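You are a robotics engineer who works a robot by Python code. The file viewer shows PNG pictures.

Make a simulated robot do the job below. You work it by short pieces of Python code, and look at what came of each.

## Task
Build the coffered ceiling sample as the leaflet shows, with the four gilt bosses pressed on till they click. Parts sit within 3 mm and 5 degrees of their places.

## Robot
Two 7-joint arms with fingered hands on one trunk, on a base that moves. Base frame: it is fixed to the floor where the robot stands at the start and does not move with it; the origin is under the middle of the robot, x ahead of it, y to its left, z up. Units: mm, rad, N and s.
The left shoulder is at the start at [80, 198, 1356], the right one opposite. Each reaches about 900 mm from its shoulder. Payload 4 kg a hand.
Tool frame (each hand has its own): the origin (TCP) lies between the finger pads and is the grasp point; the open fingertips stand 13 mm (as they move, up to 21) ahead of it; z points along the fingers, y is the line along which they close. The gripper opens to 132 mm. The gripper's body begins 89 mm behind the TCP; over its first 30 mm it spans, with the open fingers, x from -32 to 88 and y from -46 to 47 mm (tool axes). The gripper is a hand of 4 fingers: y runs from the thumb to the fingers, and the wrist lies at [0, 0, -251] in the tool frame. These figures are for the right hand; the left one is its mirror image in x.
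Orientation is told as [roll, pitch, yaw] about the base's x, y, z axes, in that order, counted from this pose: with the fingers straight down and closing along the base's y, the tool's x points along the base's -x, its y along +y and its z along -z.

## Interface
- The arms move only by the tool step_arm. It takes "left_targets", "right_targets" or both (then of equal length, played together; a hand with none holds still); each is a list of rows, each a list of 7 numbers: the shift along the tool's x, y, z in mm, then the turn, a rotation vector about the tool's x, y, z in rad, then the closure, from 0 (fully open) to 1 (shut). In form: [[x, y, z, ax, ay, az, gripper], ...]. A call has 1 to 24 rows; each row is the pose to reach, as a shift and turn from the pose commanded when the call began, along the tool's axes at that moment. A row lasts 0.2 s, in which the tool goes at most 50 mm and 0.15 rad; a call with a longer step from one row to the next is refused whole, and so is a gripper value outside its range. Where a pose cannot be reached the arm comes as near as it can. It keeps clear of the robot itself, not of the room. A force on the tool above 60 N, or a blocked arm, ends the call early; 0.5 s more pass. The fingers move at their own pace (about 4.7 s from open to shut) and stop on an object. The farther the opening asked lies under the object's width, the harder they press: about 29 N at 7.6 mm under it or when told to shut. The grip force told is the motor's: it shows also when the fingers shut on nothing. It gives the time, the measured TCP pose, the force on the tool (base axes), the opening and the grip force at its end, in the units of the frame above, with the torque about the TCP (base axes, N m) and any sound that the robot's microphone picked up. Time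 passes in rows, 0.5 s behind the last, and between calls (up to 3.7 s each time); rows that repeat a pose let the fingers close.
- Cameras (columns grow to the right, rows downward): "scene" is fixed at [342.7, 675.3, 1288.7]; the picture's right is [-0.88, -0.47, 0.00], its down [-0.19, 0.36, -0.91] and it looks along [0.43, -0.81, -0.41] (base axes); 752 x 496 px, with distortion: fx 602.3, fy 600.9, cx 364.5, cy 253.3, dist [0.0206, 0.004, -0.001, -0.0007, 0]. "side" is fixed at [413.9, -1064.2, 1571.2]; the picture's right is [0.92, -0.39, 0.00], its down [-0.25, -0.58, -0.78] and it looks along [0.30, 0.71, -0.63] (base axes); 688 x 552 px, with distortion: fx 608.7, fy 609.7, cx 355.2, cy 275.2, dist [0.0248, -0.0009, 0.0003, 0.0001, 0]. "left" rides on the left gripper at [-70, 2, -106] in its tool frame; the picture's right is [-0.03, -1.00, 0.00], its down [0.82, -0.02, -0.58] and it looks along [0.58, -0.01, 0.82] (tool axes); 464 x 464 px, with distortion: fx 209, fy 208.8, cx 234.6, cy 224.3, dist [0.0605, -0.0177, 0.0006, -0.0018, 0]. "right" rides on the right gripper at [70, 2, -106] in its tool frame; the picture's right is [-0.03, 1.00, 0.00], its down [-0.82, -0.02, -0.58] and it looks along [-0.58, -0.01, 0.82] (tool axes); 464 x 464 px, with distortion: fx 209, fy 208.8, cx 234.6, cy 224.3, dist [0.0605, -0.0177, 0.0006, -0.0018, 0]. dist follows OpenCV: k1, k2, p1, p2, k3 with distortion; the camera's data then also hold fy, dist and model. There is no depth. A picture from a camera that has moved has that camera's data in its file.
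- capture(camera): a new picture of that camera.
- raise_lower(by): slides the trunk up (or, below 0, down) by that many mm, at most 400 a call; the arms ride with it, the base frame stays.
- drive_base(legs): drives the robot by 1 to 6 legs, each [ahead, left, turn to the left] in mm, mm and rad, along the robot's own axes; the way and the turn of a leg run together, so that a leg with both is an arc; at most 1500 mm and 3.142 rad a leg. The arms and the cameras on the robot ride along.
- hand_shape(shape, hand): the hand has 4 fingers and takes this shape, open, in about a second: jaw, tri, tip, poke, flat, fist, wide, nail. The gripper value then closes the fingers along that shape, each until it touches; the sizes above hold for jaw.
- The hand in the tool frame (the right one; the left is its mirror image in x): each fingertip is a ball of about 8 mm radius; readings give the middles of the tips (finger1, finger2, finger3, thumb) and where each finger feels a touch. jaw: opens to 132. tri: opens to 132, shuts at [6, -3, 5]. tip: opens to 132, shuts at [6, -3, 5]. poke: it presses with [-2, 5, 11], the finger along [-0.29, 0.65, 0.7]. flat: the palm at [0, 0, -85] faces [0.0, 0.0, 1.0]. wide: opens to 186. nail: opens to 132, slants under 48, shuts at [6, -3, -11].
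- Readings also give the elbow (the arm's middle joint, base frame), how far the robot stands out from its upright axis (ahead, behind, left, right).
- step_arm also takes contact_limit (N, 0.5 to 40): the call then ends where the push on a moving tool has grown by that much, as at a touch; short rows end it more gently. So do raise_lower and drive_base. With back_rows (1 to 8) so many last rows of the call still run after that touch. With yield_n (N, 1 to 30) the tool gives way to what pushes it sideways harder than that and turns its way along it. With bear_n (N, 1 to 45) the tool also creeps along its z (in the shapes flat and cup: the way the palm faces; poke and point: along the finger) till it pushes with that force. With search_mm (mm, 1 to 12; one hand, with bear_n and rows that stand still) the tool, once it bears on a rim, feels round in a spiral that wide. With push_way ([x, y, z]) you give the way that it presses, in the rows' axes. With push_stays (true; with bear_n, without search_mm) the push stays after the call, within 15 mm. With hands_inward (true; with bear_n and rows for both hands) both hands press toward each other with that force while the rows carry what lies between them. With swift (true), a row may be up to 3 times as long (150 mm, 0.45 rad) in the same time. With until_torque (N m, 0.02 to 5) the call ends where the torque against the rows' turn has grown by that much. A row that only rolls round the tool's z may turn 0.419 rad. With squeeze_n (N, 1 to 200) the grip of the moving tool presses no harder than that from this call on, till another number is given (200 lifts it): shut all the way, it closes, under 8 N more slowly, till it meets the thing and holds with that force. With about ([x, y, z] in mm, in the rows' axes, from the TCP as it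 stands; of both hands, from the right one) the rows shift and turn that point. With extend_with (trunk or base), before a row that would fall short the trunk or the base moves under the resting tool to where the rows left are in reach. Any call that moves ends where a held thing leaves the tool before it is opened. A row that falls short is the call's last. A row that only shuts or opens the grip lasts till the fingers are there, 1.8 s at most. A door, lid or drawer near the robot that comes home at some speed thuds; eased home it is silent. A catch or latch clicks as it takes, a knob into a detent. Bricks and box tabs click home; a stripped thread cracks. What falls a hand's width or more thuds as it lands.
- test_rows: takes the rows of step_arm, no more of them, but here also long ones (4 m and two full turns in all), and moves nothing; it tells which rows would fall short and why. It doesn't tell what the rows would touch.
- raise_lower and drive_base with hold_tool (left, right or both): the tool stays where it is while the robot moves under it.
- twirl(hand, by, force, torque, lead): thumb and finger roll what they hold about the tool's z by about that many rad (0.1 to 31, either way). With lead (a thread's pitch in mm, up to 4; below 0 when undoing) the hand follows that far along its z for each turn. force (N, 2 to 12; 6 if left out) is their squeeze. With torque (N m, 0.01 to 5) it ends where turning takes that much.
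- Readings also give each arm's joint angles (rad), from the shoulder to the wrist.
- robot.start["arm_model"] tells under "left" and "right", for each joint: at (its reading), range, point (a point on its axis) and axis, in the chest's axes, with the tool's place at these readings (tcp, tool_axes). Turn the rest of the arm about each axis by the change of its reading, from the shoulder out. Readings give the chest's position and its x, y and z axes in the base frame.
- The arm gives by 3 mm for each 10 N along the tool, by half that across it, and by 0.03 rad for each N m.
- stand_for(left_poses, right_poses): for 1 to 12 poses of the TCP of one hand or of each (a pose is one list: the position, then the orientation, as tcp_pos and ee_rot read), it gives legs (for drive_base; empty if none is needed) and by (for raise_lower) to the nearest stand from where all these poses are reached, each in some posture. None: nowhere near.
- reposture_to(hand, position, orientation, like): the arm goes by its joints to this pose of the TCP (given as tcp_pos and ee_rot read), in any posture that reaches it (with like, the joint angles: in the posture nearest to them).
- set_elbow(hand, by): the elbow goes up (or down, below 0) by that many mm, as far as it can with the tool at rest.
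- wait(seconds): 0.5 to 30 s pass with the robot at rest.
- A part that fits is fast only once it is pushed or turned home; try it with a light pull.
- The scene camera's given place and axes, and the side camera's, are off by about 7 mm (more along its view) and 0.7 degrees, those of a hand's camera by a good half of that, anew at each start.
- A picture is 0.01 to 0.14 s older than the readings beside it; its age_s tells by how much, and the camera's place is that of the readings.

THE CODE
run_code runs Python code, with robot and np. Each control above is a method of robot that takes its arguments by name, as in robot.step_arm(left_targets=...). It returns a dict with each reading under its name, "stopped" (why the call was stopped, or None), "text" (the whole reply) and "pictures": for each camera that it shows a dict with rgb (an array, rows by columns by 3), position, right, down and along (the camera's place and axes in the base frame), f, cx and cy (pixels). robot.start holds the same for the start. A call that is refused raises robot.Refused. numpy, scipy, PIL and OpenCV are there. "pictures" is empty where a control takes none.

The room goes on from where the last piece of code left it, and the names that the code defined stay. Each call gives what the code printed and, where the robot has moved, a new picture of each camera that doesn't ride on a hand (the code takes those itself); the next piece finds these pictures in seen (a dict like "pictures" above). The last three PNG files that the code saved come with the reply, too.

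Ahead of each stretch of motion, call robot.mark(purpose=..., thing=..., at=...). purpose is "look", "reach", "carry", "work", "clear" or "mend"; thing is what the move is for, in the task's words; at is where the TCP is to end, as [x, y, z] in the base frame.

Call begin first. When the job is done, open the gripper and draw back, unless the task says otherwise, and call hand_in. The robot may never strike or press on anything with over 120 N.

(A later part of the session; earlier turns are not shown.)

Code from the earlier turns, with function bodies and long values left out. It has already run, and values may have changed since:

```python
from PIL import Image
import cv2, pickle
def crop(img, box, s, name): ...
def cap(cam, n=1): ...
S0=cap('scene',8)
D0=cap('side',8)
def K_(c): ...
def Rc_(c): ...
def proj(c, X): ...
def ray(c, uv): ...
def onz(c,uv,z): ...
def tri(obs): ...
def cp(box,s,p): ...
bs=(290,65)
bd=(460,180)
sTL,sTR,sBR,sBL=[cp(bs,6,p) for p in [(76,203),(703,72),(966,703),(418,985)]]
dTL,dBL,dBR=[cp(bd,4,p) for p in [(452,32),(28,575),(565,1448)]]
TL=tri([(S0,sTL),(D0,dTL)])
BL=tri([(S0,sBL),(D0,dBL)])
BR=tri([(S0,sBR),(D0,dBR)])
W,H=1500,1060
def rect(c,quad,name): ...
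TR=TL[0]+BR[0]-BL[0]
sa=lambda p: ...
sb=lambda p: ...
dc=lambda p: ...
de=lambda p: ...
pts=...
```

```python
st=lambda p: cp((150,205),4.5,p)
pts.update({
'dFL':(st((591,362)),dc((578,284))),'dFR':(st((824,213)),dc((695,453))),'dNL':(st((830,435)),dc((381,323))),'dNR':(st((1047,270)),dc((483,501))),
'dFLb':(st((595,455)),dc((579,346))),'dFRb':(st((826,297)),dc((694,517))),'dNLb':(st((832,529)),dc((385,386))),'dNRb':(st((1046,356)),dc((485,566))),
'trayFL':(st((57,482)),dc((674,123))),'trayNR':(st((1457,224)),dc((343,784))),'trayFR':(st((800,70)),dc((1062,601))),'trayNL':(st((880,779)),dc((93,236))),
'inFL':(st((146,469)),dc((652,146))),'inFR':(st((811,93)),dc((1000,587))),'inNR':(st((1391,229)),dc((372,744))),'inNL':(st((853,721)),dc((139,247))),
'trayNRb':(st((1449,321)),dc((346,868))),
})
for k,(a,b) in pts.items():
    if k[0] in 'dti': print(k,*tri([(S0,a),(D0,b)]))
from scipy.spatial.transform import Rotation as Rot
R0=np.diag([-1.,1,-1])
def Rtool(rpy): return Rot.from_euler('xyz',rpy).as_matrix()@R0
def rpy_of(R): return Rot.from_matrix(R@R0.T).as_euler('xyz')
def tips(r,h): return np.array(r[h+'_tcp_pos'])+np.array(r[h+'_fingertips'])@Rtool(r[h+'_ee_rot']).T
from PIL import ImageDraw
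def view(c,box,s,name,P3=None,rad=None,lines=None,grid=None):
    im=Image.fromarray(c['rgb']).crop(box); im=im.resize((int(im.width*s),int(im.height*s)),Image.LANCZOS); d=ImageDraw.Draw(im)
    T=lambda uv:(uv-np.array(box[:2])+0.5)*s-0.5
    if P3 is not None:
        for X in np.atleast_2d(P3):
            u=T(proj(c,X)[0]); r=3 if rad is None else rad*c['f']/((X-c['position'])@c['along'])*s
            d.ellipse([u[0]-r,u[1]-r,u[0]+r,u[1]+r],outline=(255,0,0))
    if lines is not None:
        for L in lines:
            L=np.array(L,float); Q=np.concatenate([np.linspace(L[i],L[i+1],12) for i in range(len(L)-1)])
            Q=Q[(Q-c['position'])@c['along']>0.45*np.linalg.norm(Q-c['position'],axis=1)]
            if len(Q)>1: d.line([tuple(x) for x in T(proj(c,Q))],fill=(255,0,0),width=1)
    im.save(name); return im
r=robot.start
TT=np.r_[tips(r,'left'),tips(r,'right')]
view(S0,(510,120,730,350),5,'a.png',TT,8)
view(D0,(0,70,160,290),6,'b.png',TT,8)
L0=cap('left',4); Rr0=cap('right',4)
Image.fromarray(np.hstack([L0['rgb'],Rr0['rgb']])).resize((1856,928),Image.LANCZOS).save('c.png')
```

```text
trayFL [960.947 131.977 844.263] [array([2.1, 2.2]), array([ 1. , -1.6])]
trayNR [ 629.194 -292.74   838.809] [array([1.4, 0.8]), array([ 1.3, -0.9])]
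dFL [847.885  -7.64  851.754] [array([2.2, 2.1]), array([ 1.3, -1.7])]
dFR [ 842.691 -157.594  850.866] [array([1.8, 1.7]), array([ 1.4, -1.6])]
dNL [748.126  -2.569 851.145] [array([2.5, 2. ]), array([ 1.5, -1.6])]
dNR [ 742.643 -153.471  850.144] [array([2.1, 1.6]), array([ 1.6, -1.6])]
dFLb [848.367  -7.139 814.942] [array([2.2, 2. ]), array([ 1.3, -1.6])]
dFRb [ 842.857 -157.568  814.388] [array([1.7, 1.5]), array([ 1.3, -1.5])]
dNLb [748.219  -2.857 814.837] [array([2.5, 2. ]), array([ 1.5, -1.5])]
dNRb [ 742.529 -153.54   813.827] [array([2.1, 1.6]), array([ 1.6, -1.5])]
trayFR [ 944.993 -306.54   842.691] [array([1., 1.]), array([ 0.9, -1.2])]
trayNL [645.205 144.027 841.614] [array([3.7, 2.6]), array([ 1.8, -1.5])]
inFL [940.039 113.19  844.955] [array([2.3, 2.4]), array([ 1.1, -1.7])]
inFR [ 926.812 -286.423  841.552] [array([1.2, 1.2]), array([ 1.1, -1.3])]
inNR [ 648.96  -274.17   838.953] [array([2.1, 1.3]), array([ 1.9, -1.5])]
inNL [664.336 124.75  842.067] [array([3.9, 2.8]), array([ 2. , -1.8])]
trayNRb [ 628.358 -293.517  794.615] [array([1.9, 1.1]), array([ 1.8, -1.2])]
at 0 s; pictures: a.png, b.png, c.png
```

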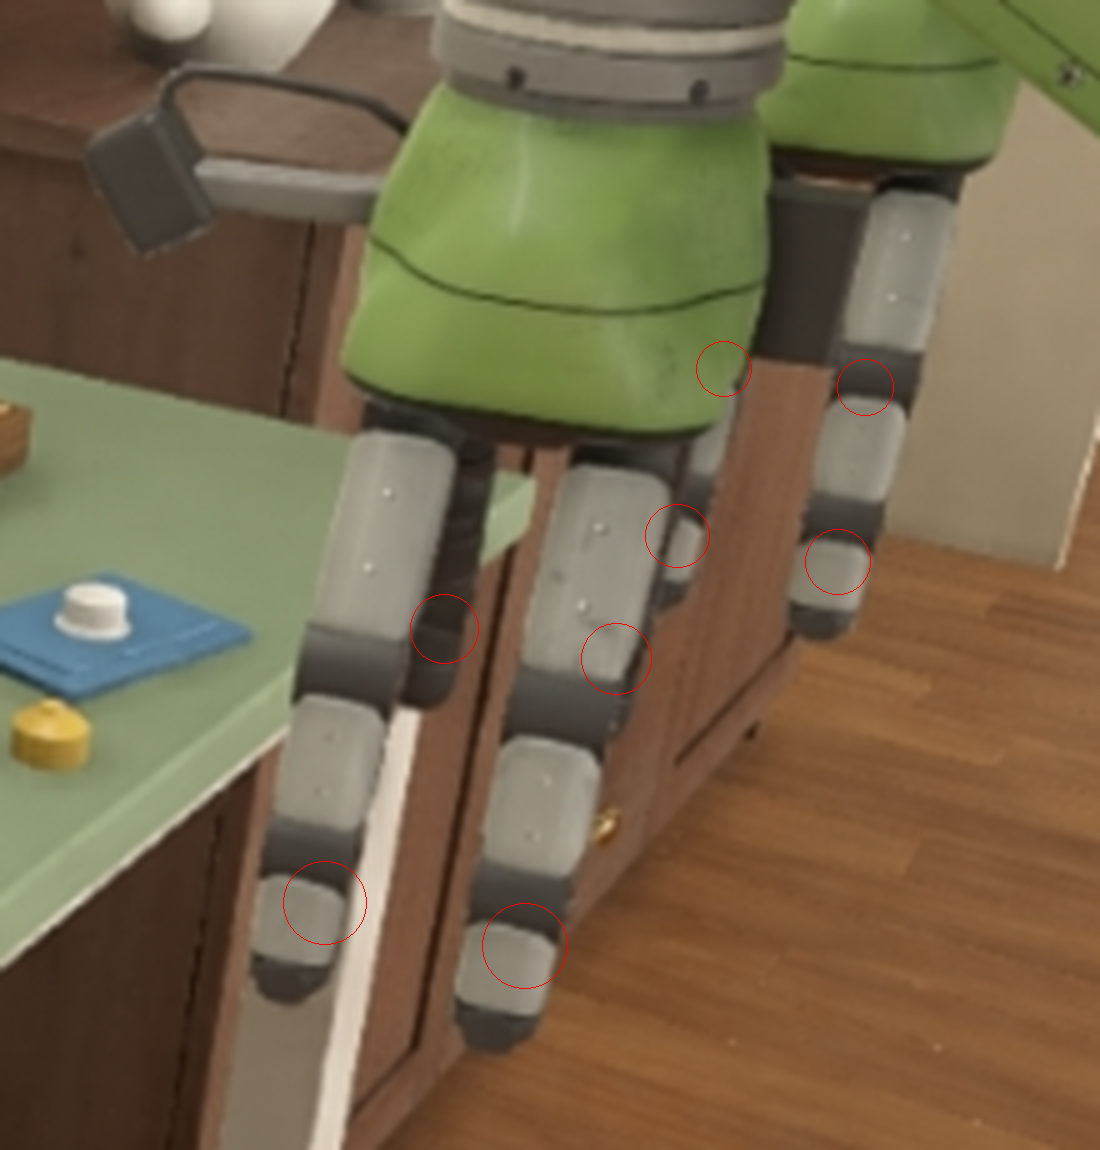

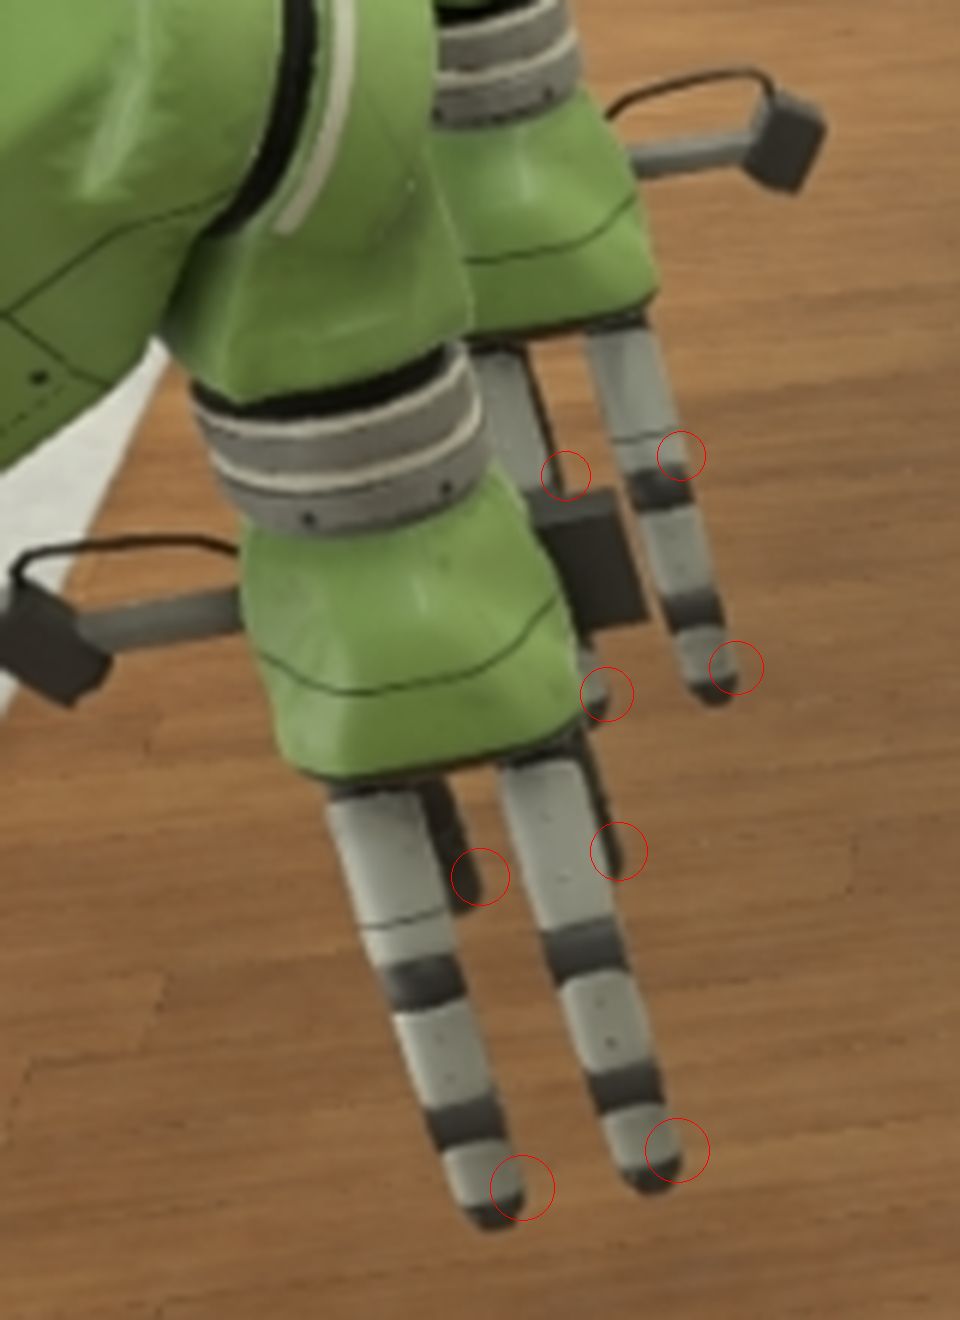

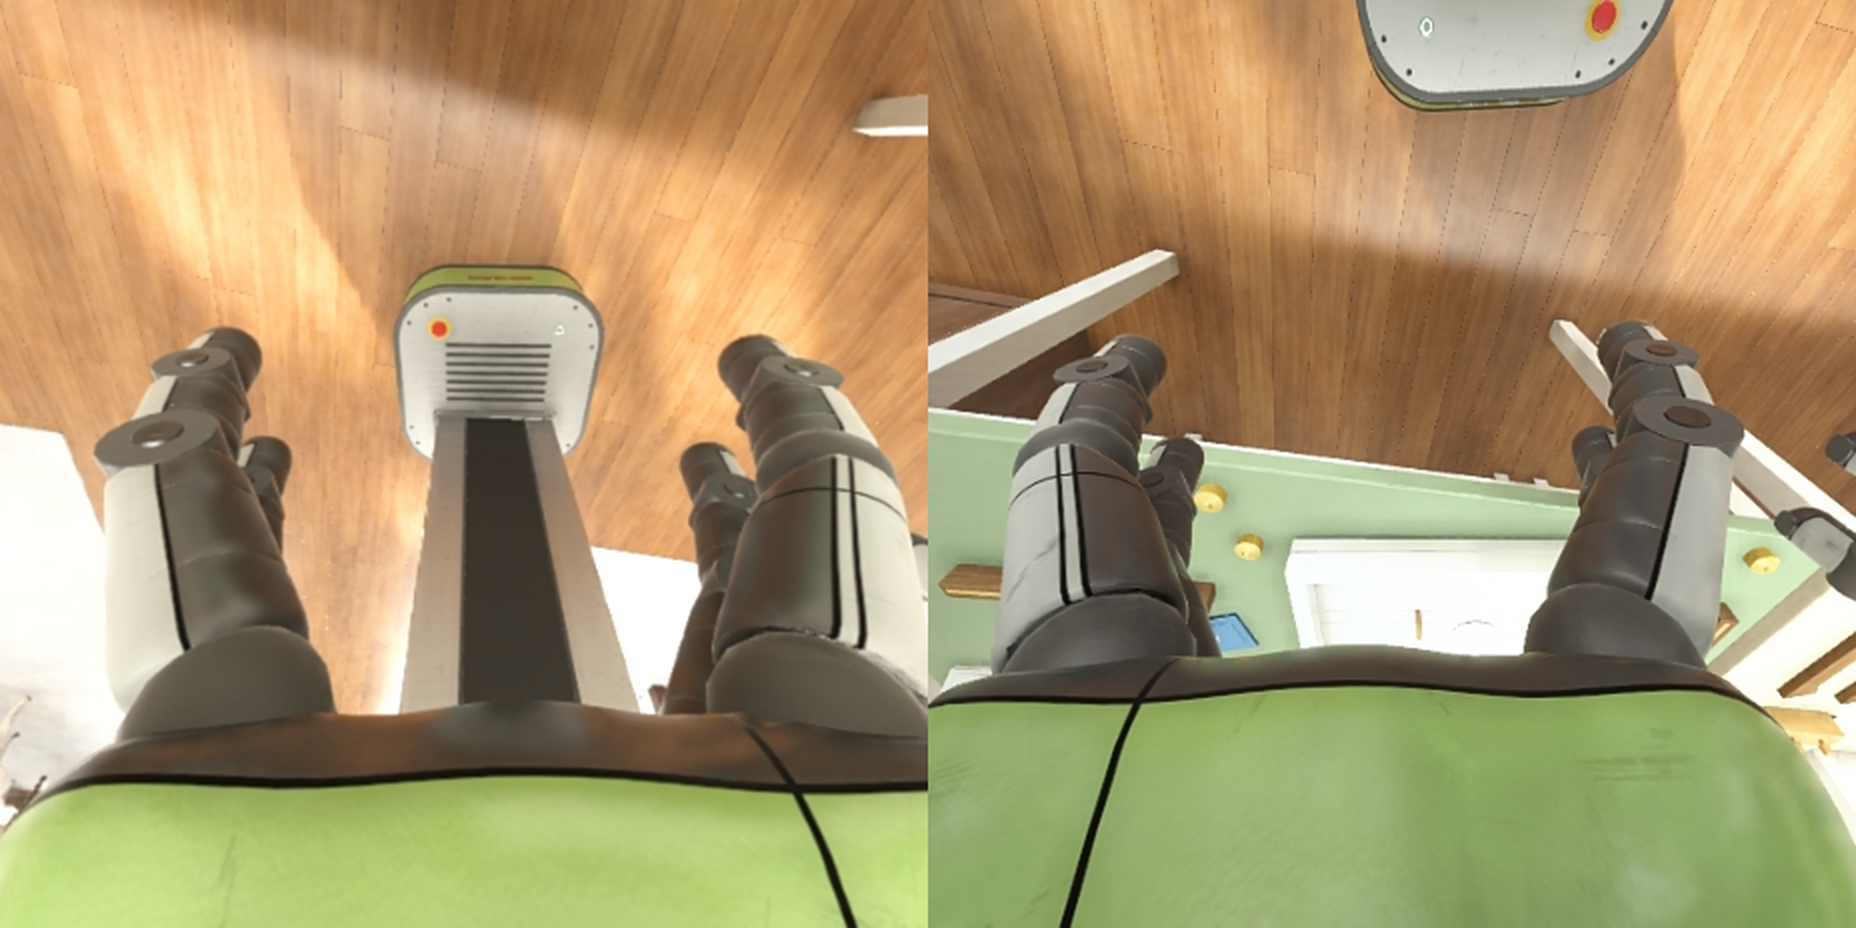

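```python
JAW={'right':np.array([[18,74,5],[-18,74,5],[-18,-74,5],[18,-74,5.]])}
JAW['left']=JAW['right']*[-1,1,1]
# hand-eye as given
for h,c in (('left',L0),('right',Rr0)):
    Rt=Rtool(r[h+'_ee_rot']); print(h,(c['position']-r[h+'_tcp_pos'])@Rt, Rc_(c)@Rt, c['position'])
view(Rr0,(0,140,232,340),6,'a.png',Rr0['position']+(JAW['right']-[70,2,-106])@Rtool(r['right_ee_rot']).T,8)
view(Rr0,(232,140,464,340),6,'b.png',Rr0['position']+(JAW['right']-[70,2,-106])@Rtool(r['right_ee_rot']).T,8)
view(L0,(60,120,420,300),4,'c.png',L0['position']+(JAW['left']-[-70,2,-106])@Rtool(r['left_ee_rot']).T,8)
```

```text
left [ -69.504    3.5   -104.031] [[-0.027 -1.    -0.001]
 [ 0.815 -0.022 -0.579]
 [ 0.578 -0.016  0.816]] [ 453.8   58.6 1118.2]
right [  69.093    0.675 -106.069] [[-0.027  1.     0.001]
 [-0.817 -0.021 -0.576]
 [-0.575 -0.017  0.818]] [ 273.8 -181.  1119.5]
at 0 s; pictures: a.png, b.png, c.png
```

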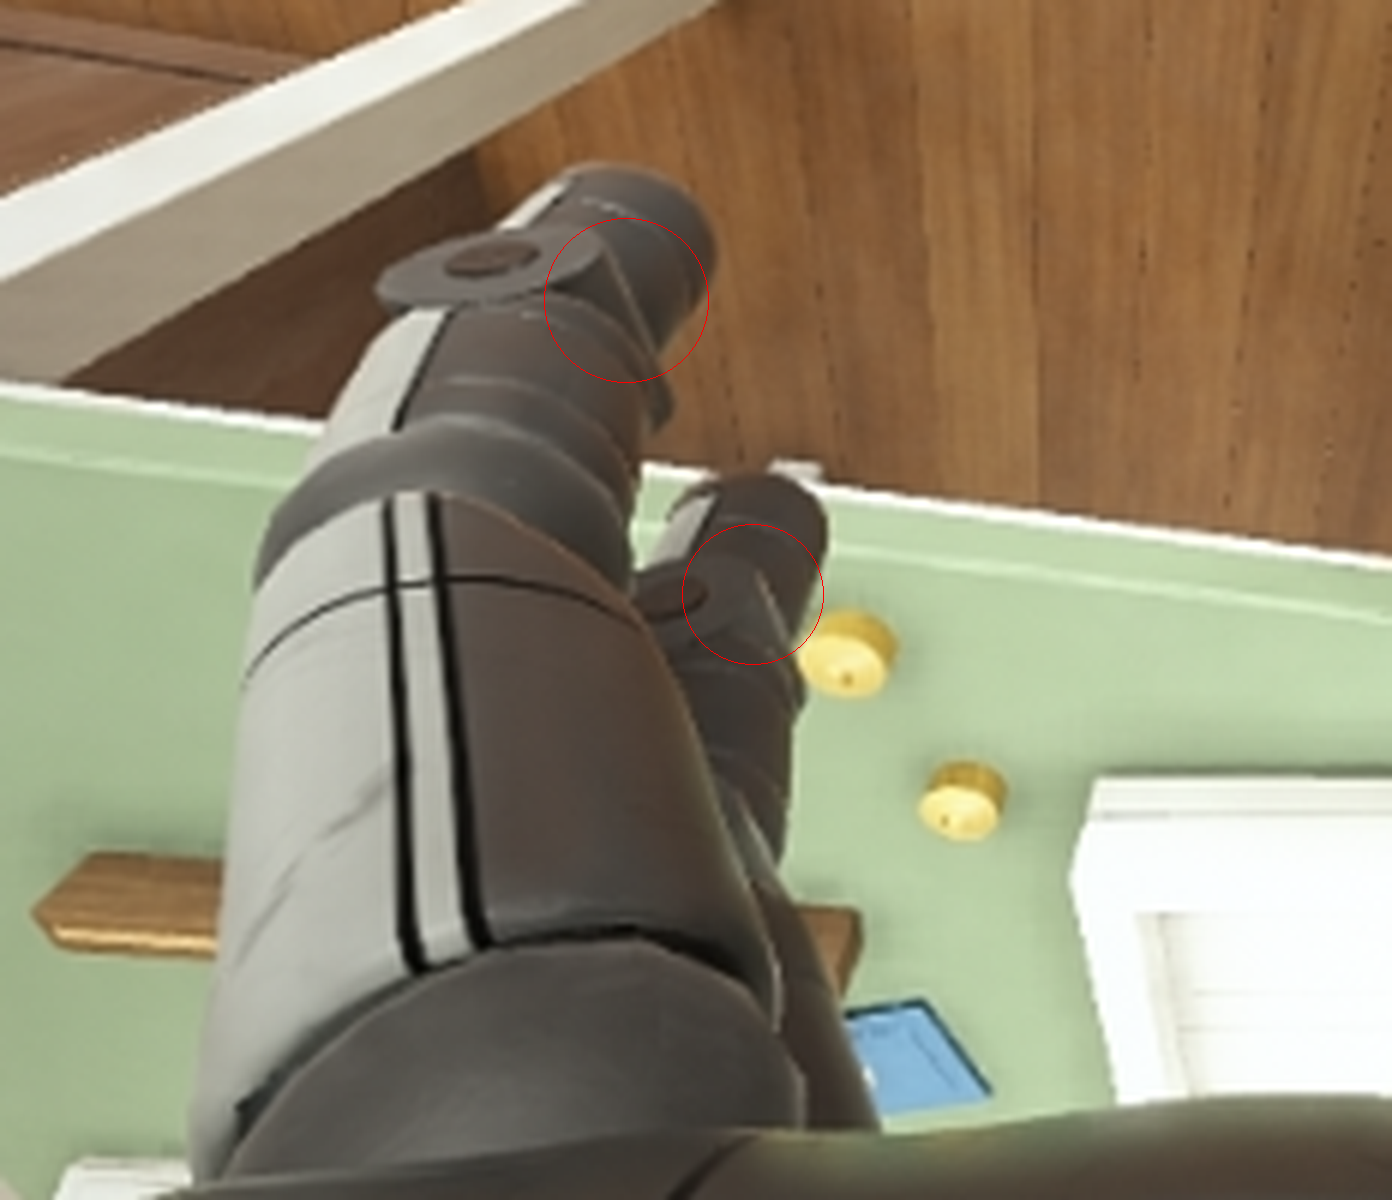

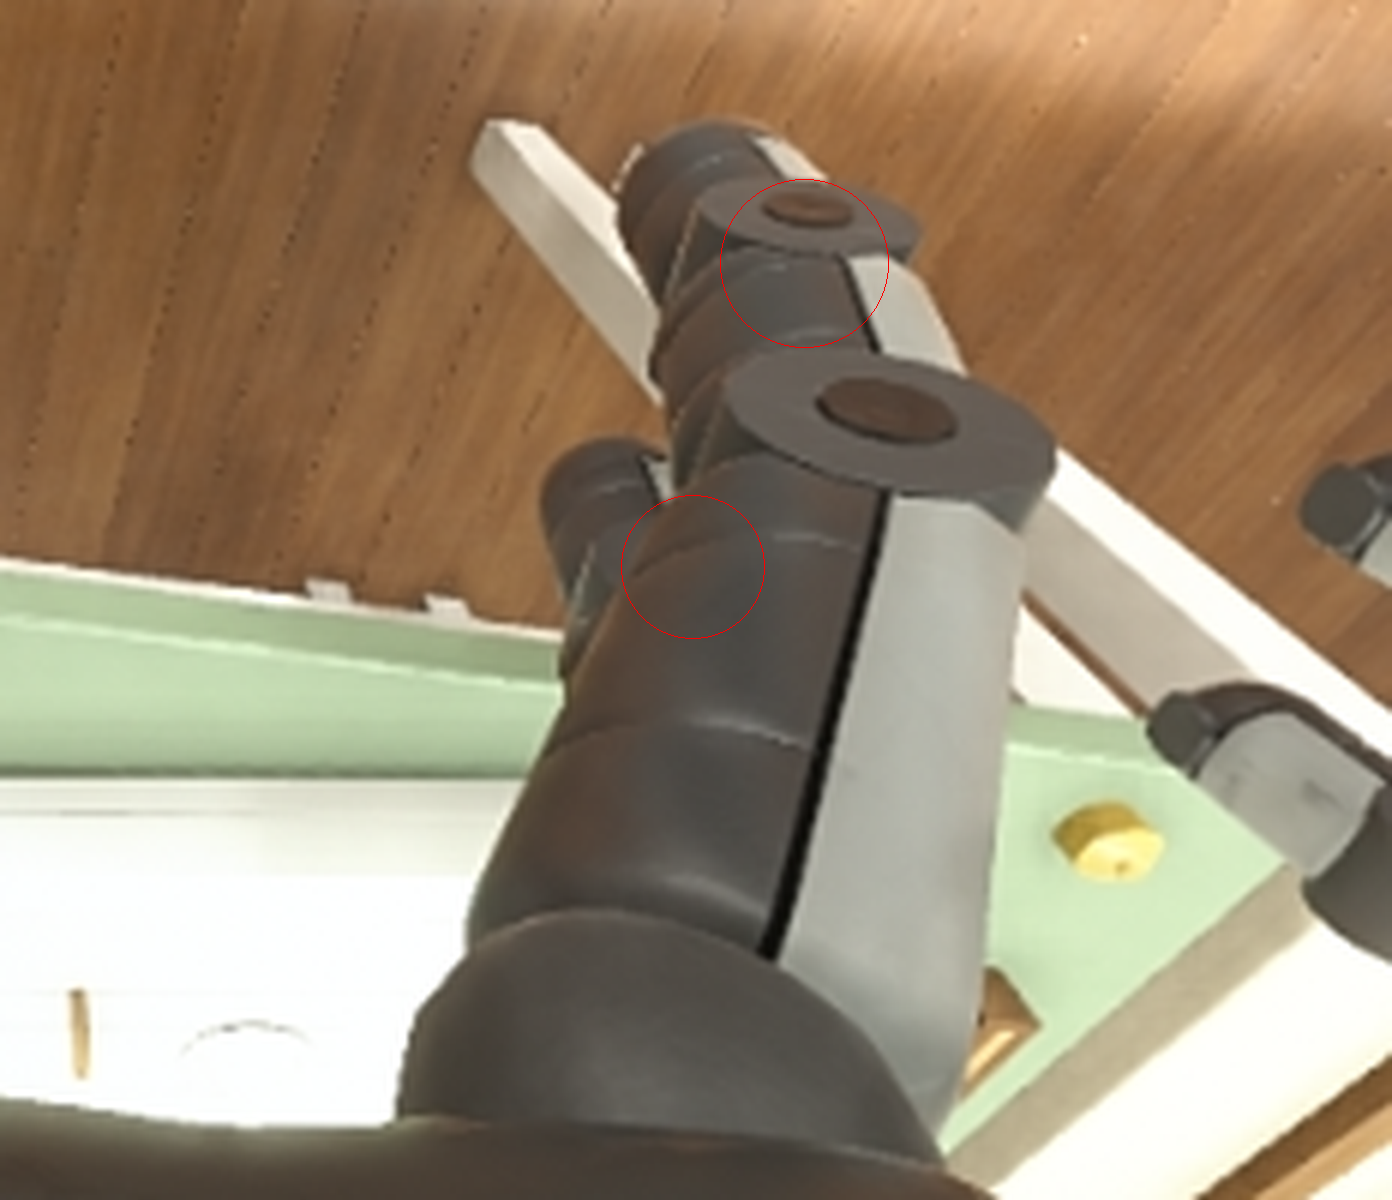

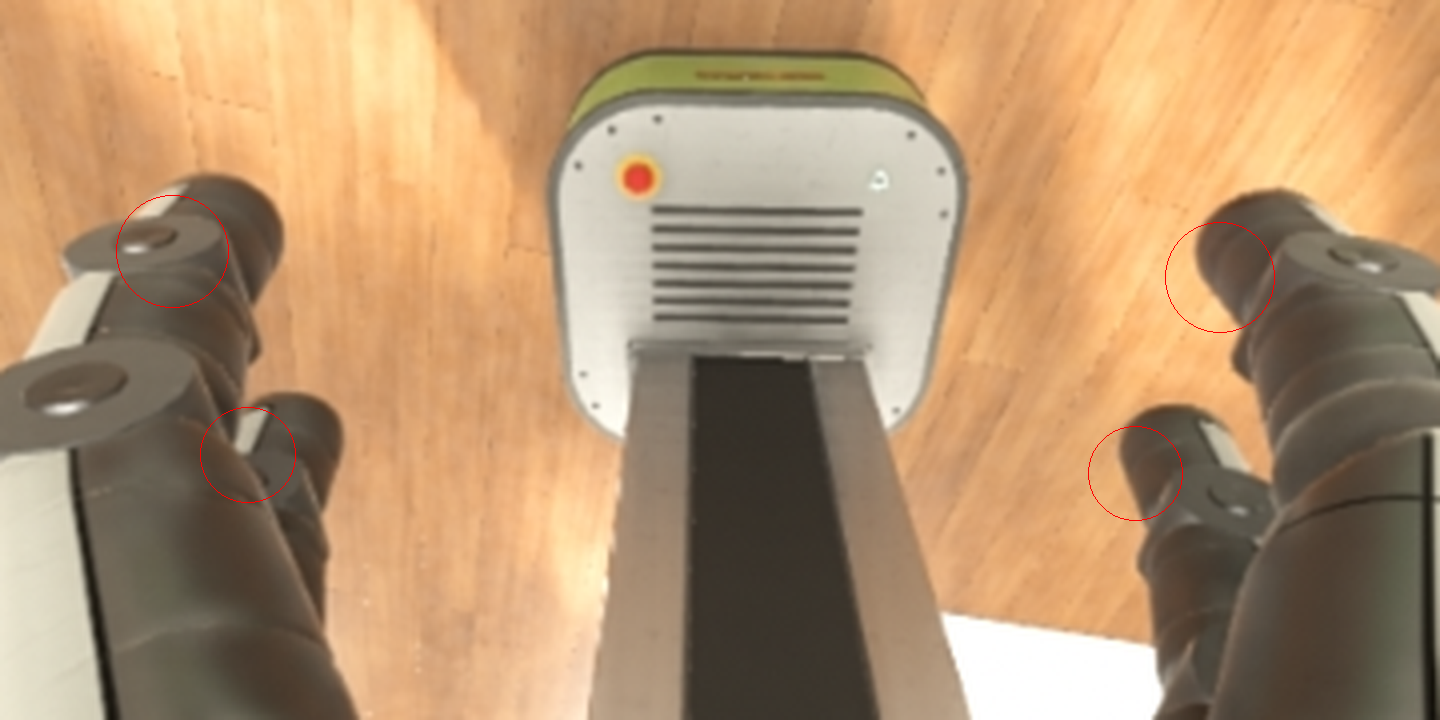

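```python
from scipy.optimize import least_squares
from scipy import ndimage as ndi
PAR={}; PRI={}
def addp(n,v,s=None):
    PAR[n]=np.atleast_1d(np.array(v,float)); PRI[n]=(PAR[n].copy(), np.ones(len(PAR[n]))*(s if s is not None else 1e3))
for n in ('scene','side'): addp('c_'+n,np.zeros(6),np.array([5,5,8,.008,.008,.008]))
for n in ('left','right'): addp('c_'+n,np.zeros(6),np.array([3,3,5,.005,.005,.005]))
VIEWS={}
def addview(name,cam,c,stop=None):
    VIEWS[name]=(cam,c,stop)
    if stop is not None and 'n_'+stop not in PAR: addp('n_'+stop,np.zeros(6),np.array([.7,.7,.7,.0012,.0012,.0012]))
def corr(c,cam,p=None,n=None):
    p=PAR if p is None else p
    d=p['c_'+cam]; R=Rc_(c); U,_,Vt=np.linalg.svd(R); R=U@Vt
    pos=c['position']+d[:3]@R; R2=Rot.from_rotvec(d[3:]).as_matrix().T@R
    if n is not None:
        pos=pos+n[:3]; R2=R2@Rot.from_rotvec(n[3:]).as_matrix().T
    o=dict(c); o.update(position=pos,right=R2[0],down=R2[1],along=R2[2]); return o
def V(name,p=None):
    p=PAR if p is None else p
    cam,c,stop=VIEWS[name]; return corr(c,cam,p,None if stop is None else p['n_'+stop])
addview('S0','scene',S0); addview('D0','side',D0); addview('L0','left',L0,'L0'); addview('R0','right',Rr0,'R0')
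def Rz(a): return np.array([[np.cos(a),-np.sin(a),0],[np.sin(a),np.cos(a),0],[0,0,1]])
def W_(p,obj,loc):
    q=p[obj]; return np.array(loc,float)@Rz(q[2]).T+np.array([q[0],q[1],p['zt'][0]])
addp('zt',793); addp('tray',[795,-80,-0.035]); addp('tdim',[160,220,140,200,18,46,55])  # outer x,y ; inner x,y ; floor, wall top, dowel top
addp('dsp',[50,75],0.01)
addp('bdim',[12,28,199,139]) # half width, height, half long, half short
addp('A',[1075,-31,1.30]); addp('B',[1152,-170,1.38]); addp('S1',[893,198,-0.17]); addp('S2',[689,-541,1.38])
addp('kdim',[22,22]) # boss top, knob top
for k,v in dict(bFL=(1220,102),bNL=(671,234),bR1=(634,-342),bR2=(559,-364),P1=(572,-478),P2=(813,-440),P3=(793,-607),P4=(1017,-308)).items(): addp(k,[*v,0])
OBS=[]  # (view, fn, uv, sigma)
def ob(v,fn,uv,s=0.4): OBS.append((v,fn,np.array(uv,float),s))
SG={'FL':(1,1),'FR':(1,-1),'NL':(-1,1),'NR':(-1,-1)}
FN={}
for k,(a,b) in SG.items():
    FN['d'+k]=lambda p,a=a,b=b:W_(p,'tray',[a*p['dsp'][0],b*p['dsp'][1],p['tdim'][6]])
    FN['d'+k+'b']=lambda p,a=a,b=b:W_(p,'tray',[a*p['dsp'][0],b*p['dsp'][1],p['tdim'][4]])
    FN['tray'+k]=lambda p,a=a,b=b:W_(p,'tray',[a*p['tdim'][0],b*p['tdim'][1],p['tdim'][5]])
    FN['tray'+k+'b']=lambda p,a=a,b=b:W_(p,'tray',[a*p['tdim'][0],b*p['tdim'][1],0])
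    FN['in'+k]=lambda p,a=a,b=b:W_(p,'tray',[a*p['tdim'][2],b*p['tdim'][3],p['tdim'][5]])
def bp(o,sx,sy,top=1):
    return lambda p:W_(p,o,[sx*p['bdim'][2 if o in 'AB' else 3],sy*p['bdim'][0],top*p['bdim'][1]])
def bh(o,x,f=1): return lambda p:W_(p,o,[x,0,f*p['bdim'][1]])
FN.update(B_h1=bh('B',75),B_h2=bh('B',-75),S1_hd=bh('S1',50),S2_hd=bh('S2',50),A_end1a=bp('A',1,-1),A_end1b=bp('A',1,1),A_end2=bp('A',-1,1),
  S1_e1=bp('S1',1,1),S1_e2=bp('S1',-1,-1),S2_e1a=bp('S2',1,-1),S2_e1b=bp('S2',1,1),S2_e2=bp('S2',-1,1),S2_e2bot=bp('S2',-1,1,0))
for k,o in dict(boss_farL='bFL',boss_nearL='bNL',boss_R1='bR1',boss_R2='bR2').items(): FN[k]=lambda p,o=o:W_(p,o,[0,0,p['kdim'][0]])
for o in ('P1','P2','P3','P4'): FN[o]=lambda p,o=o:W_(p,o,[0,0,p['kdim'][1]])
for k,(a,b) in pts.items(): ob('S0',FN[k],a); ob('D0',FN[k],b)
ob('S0',bh('A',75,.5),sa((478,438))); ob('S0',bh('A',-75,.5),sa((814,318))); ob('D0',bh('S2',-50,.5),de((695,670))); ob('D0',bh('S1',-50,.5),dc((422,159)))
ob('S0',bp('B',1,-1),sa((311,330))); ob('S0',bp('B',-1,1),sa((1081,85)))
# fingertips
CAMOFF={'left':np.array([-70,2,-106.]),'right':np.array([70,2,-106.])}
def tipfn(view,h,rpy,loc):
    cam,c,stop=VIEWS[view]; Rt=Rtool(rpy)
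    return lambda p: c['position']+p['n_'+stop][:3]+Rot.from_rotvec(p['n_'+stop][3:]).apply(Rt@(np.array(loc)-CAMOFF[h]))
fl=[tipfn('L0','left',r['left_ee_rot'],t) for t in JAW['left']]; fr=[tipfn('R0','right',r['right_ee_rot'],t) for t in JAW['right']]
s5=lambda p:cp((510,120),5,p); d6=lambda p:cp((0,70),6,p)
ob('S0',fl[0],s5((293,962)),1); ob('S0',fl[1],s5((498,1011)),1); ob('S0',fl[3],s5((422,675)),1); ob('S0',fr[0],s5((822,608)),1)
ob('D0',fr[3],d6((491,1199)),.8); ob('D0',fr[2],d6((649,1163)),.8); ob('D0',fl[3],d6((711,679)),.8)
ra=lambda p:cp((0,140),6,p); rb=lambda p:cp((232,140),6,p); lc=lambda p:cp((60,120),4,p)
ob('R0',fr[3],ra((620,250)),2); ob('R0',fr[2],ra((750,546)),2); ob('R0',fr[0],rb((717,210)),2); ob('R0',fr[1],rb((620,512)),2)
ob('L0',fl[0],lc((217,234)),2); ob('L0',fl[1],lc((290,441)),2); ob('L0',fl[3],lc((1263,249)),2); ob('L0',fl[2],lc((1174,453)),2)
ob('R0',FN['boss_R2'],ra((846,683)),.6); ob('R0',FN['boss_R1'],ra((955,828)),1); ob('R0',FN['boss_nearL'],rb((1124,870)),.6)
ob('R0',FN['trayNRb'],ra((1098,779)),.6); ob('R0',FN['trayNR'],ra((1070,877)),.6); ob('R0',FN['inNR'],ra((1139,914)),.6)
ob('R0',FN['dNRb'],rb((79,994)),.6); ob('R0',FN['dNR'],rb((82,1075)),.6); ob('R0',FN['S2_e2'],ra((31,913)),.6); ob('R0',FN['S2_e2bot'],ra((93,853)),.6)
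EDG=[]  # (view, fn->(2,3) segment, uv points, sigma)
def solve(free=None,verbose=True,views=None,obs=None,edg=None):
    free=list(PAR) if free is None else free
    obs=[o for o in (OBS if obs is None else obs) if views is None or o[0] in views]; edg=[o for o in (EDG if edg is None else edg) if views is None or o[0] in views]
    vs=sorted({o[0] for o in obs}|{o[0] for o in edg})
    idx=np.cumsum([0]+[len(PAR[n]) for n in free])
    def nrm(v,uv):
        c=VIEWS[v][1]; n=cv2.undistortPointsIter(np.array(uv,float).reshape(-1,1,2),K_(c),np.array(c['dist']),None,None,(3,50,1e-9)).reshape(-1,2); return np.c_[n,np.ones(len(n))]
    on=[nrm(o[0],o[2])[0] for o in obs]; en=[nrm(o[0],o[2]) for o in edg]
    def unpack(x):
        p=dict(PAR)
        for i,n in enumerate(free): p[n]=x[idx[i]:idx[i+1]]
        return p
    def res(x,split=False):
        p=unpack(x); C={}
        for v in vs: c=V(v,p); C[v]=(c['position'],Rc_(c),c['f'])
        out=[]
        for (v,fn,uv,s),n in zip(obs,on):
            o,R,f=C[v]; Y=R@(fn(p)-o); out.append((Y[:2]/Y[2]-n[:2])*f/s)
        for (v,fn,uv,s),n in zip(edg,en):
            o,R,f=C[v]; Y=(fn(p)-o)@R.T
            if Y.ndim==2: l=np.cross(Y[0],Y[1]); out.append(n@l/np.hypot(l[0],l[1])*f/s)
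            else: l=np.cross(Y[:,0],Y[:,1]); out.append((n*l).sum(1)/np.hypot(l[:,0],l[:,1])*f/s)
        if split: return out
        for n in free: out.append((p[n]-PRI[n][0])/PRI[n][1])
        return np.concatenate(out)
    x0=np.concatenate([PAR[n] for n in free])
    sol=least_squares(res,x0,loss='soft_l1',f_scale=2.0,x_scale='jac',max_nfev=25)
    PAR.update({n:v.copy() for n,v in unpack(sol.x).items()})
    sd=np.sqrt(np.diag(np.linalg.pinv(sol.jac.T@sol.jac,rcond=1e-18)))
    if verbose:
        for i,n in enumerate(free): print(n,PAR[n] if n[:2] not in('c_','n_') else PAR[n]*[1,1,1,1e3,1e3,1e3],'+-',(sd[idx[i]:idx[i+1]]*(1 if n[:2] not in('c_','n_') else np.array([1,1,1,1e3,1e3,1e3]))).round(3))
        out=res(sol.x,True); al=obs+edg
        for v in vs: print(v,'rms px',np.sqrt(np.mean(np.concatenate([(e*o[3])**2 for e,o in zip(out,al) if o[0]==v]))).round(2),end='; ')
        print()
    return sol
_=solve()
```

```text
c_scene [  7.171  -7.312   6.802  -1.48   -0.01  -10.084] +- [1.973 1.088 2.163 1.027 2.331 1.249]
c_side [4.3   0.31  2.45  1.472 2.462 2.902] +- [2.822 1.722 2.782 1.323 2.259 1.888]
c_left [-5.66   2.859 -0.139 -0.873 -2.376  2.386] +- [1.065 0.897 1.046 4.921 5.097 4.455]
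c_right [ 3.752  5.115 -7.815 -7.867  2.651  5.067] +- [0.805 0.938 0.979 3.12  2.503 2.601]
n_L0 [ 0.414  0.062 -0.038 -0.097 -0.154  0.104] +- [0.656 0.669 0.628 1.195 1.198 1.188]
n_R0 [-0.434  0.093 -0.032  0.16  -0.165 -0.158] +- [0.654 0.666 0.628 1.169 1.181 1.175]
zt [800.892] +- [1.053]
tray [796.249 -91.14   -0.04 ] +- [1.201 1.503 0.003]
tdim [157.928 217.807 138.102 198.447  18.256  45.4    54.561] +- [0.455 0.561 0.437 0.558 0.556 0.532 0.566]
dsp [50. 75.] +- [0.01 0.01]
bdim [ 11.398  25.056 197.046 137.451] +- [0.325 0.509 0.551 0.411]
A [1074.674  -40.793    1.301] +- [1.839 2.128 0.004]
B [1152.802 -178.935    1.371] +- [2.041 2.304 0.005]
S1 [894.87  187.062  -0.165] +- [1.598 1.857 0.005]
S2 [ 689.195 -548.422    1.378] +- [1.598 1.651 0.004]
kdim [19.044 19.211] +- [0.569 0.59 ]
bFL [1222.47    92.558   -0.   ] +- [   2.336    2.536 1000.   ]
bNL [673.054 222.772  -0.   ] +- [   1.289    1.59  1000.   ]
bR1 [ 634.83  -351.054   -0.   ] +- [   1.275    1.525 1000.   ]
bR2 [ 560.811 -372.176   -0.   ] +- [   1.213    1.407 1000.   ]
P1 [ 573.222 -485.185   -0.   ] +- [   1.421    1.585 1000.   ]
P2 [ 812.871 -448.062   -0.   ] +- [   1.685    1.853 1000.   ]
P3 [ 792.9   -612.973    0.   ] +- [   1.939    1.95  1000.   ]
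P4 [1017.205 -316.565    0.   ] +- [   1.909    2.155 1000.   ]
D0 rms px 0.25; L0 rms px 0.72; R0 rms px 0.55; S0 rms px 0.32;
at 0 s; pictures: none, as the robot has not moved
```

```python
Dc=V('D0'); Sc=V('S0'); Lc=V('L0'); Rcc=V('R0'); zt=PAR['zt'][0]
PC={'P1':[(188,409),(395,417),(363,679),(137,670)],'P2':[(674,211),(824,137),(1008,308),(853,392)],'P3':[(860,501),(1063,465),(1191,732),(972,774)]}
for k,q in PC.items():
    X=onz(Dc,[de(p) for p in q],zt+3); e=np.roll(X,-1,0)-X
    print(k,X.mean(0),np.linalg.norm(e,axis=1),np.arctan2(e[:,1],e[:,0]))
X=onz(Dc,[dc(p) for p in [(1125,724),(1101,561),(1271,565)]],zt+3); e=np.diff(X,axis=0); print('P4',(X[0]+X[2])/2,np.linalg.norm(e,axis=1),np.arctan2(e[:,1],e[:,0]))
print('table edge',onz(Dc,[(228,174),(243,330),(262,550),(466,150)],zt))
print('table corners scene',onz(Sc,[(617,215),(452,180),(0,303),(0,326),(289,495),(218,495)],zt))
print('cream',tri([(Sc,(0,350)),(Dc,(400,153))]))
es=tri([(Dc,(79.5,429)),(Lc,lc((638,177))),(Rcc,((1603-928)/2,18/2))]); print('estop',es)
zb=es[0][2]-15
print('column foot',onz(Lc,[lc((632,356)),lc((866,362))],zb), 'base front',onz(Lc,[lc((760,95)),lc((552,200)),lc((965,200))],zb))
print('legs',onz(Rcc,[((1170-928)/2,255/2),((1560-928)/2,325/2)],0), onz(Sc,[(547,482)],0))
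print('wall',onz(Sc,[(0,303)],zt))
Image.fromarray(D0['rgb']).resize((1376,1104),Image.LANCZOS).save('a.png')
Image.fromarray(S0['rgb']).resize((1504,992),Image.LANCZOS).save('b.png')
```

```text
P1 [ 572.479 -486.846  803.892] [ 74.612 109.697  74.337 109.882] [-0.456 -2.035  2.689  1.109]
P2 [ 813.139 -448.423  803.892] [ 73.951 109.278  73.734 109.003] [ 0.181 -1.387 -2.964  1.757]
P3 [ 792.406 -613.862  803.892] [ 74.593 110.214  73.791 110.002] [-0.191 -1.754  2.948  1.395]
P4 [1017.831 -318.616  803.892] [111.45   76.318] [ 1.118 -0.444]
table edge [[ 655.782  303.484  800.892]
 [ 543.479 -257.52   800.892]
 [ 460.966 -659.971  800.892]
 [1272.396  177.617  800.892]]
table corners scene [[ 438.393 -773.135  800.892]
 [ 868.675 -840.419  800.892]
 [1276.493  171.481  800.892]
 [1207.984  216.44   800.892]
 [ 627.831  283.561  800.892]
 [ 692.832  318.626  800.892]]
cream (array([1124.961,  261.17 ,  796.892]), [array([7.3, 7.5]), array([ 2.5, -4.8])])
estop (array([146.592, 124.164, 257.894]), [array([-0.3, -0.3]), array([-0.7,  0.6]), array([-1.8,  1.4])])
column foot [[ -77.894  134.021  242.894]
 [ -79.788 -152.449  242.894]] base front [[ 229.74    -1.976  242.894]
 [ 115.987  215.265  242.894]
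 [ 126.04  -229.907  242.894]]
legs [[ 483.21  -731.315    0.   ]
 [ 683.099  260.117    0.   ]] [[ 482.363 -724.753    0.   ]]
wall [[1276.493  171.481  800.892]]
at 0 s; pictures: a.png, b.png
```

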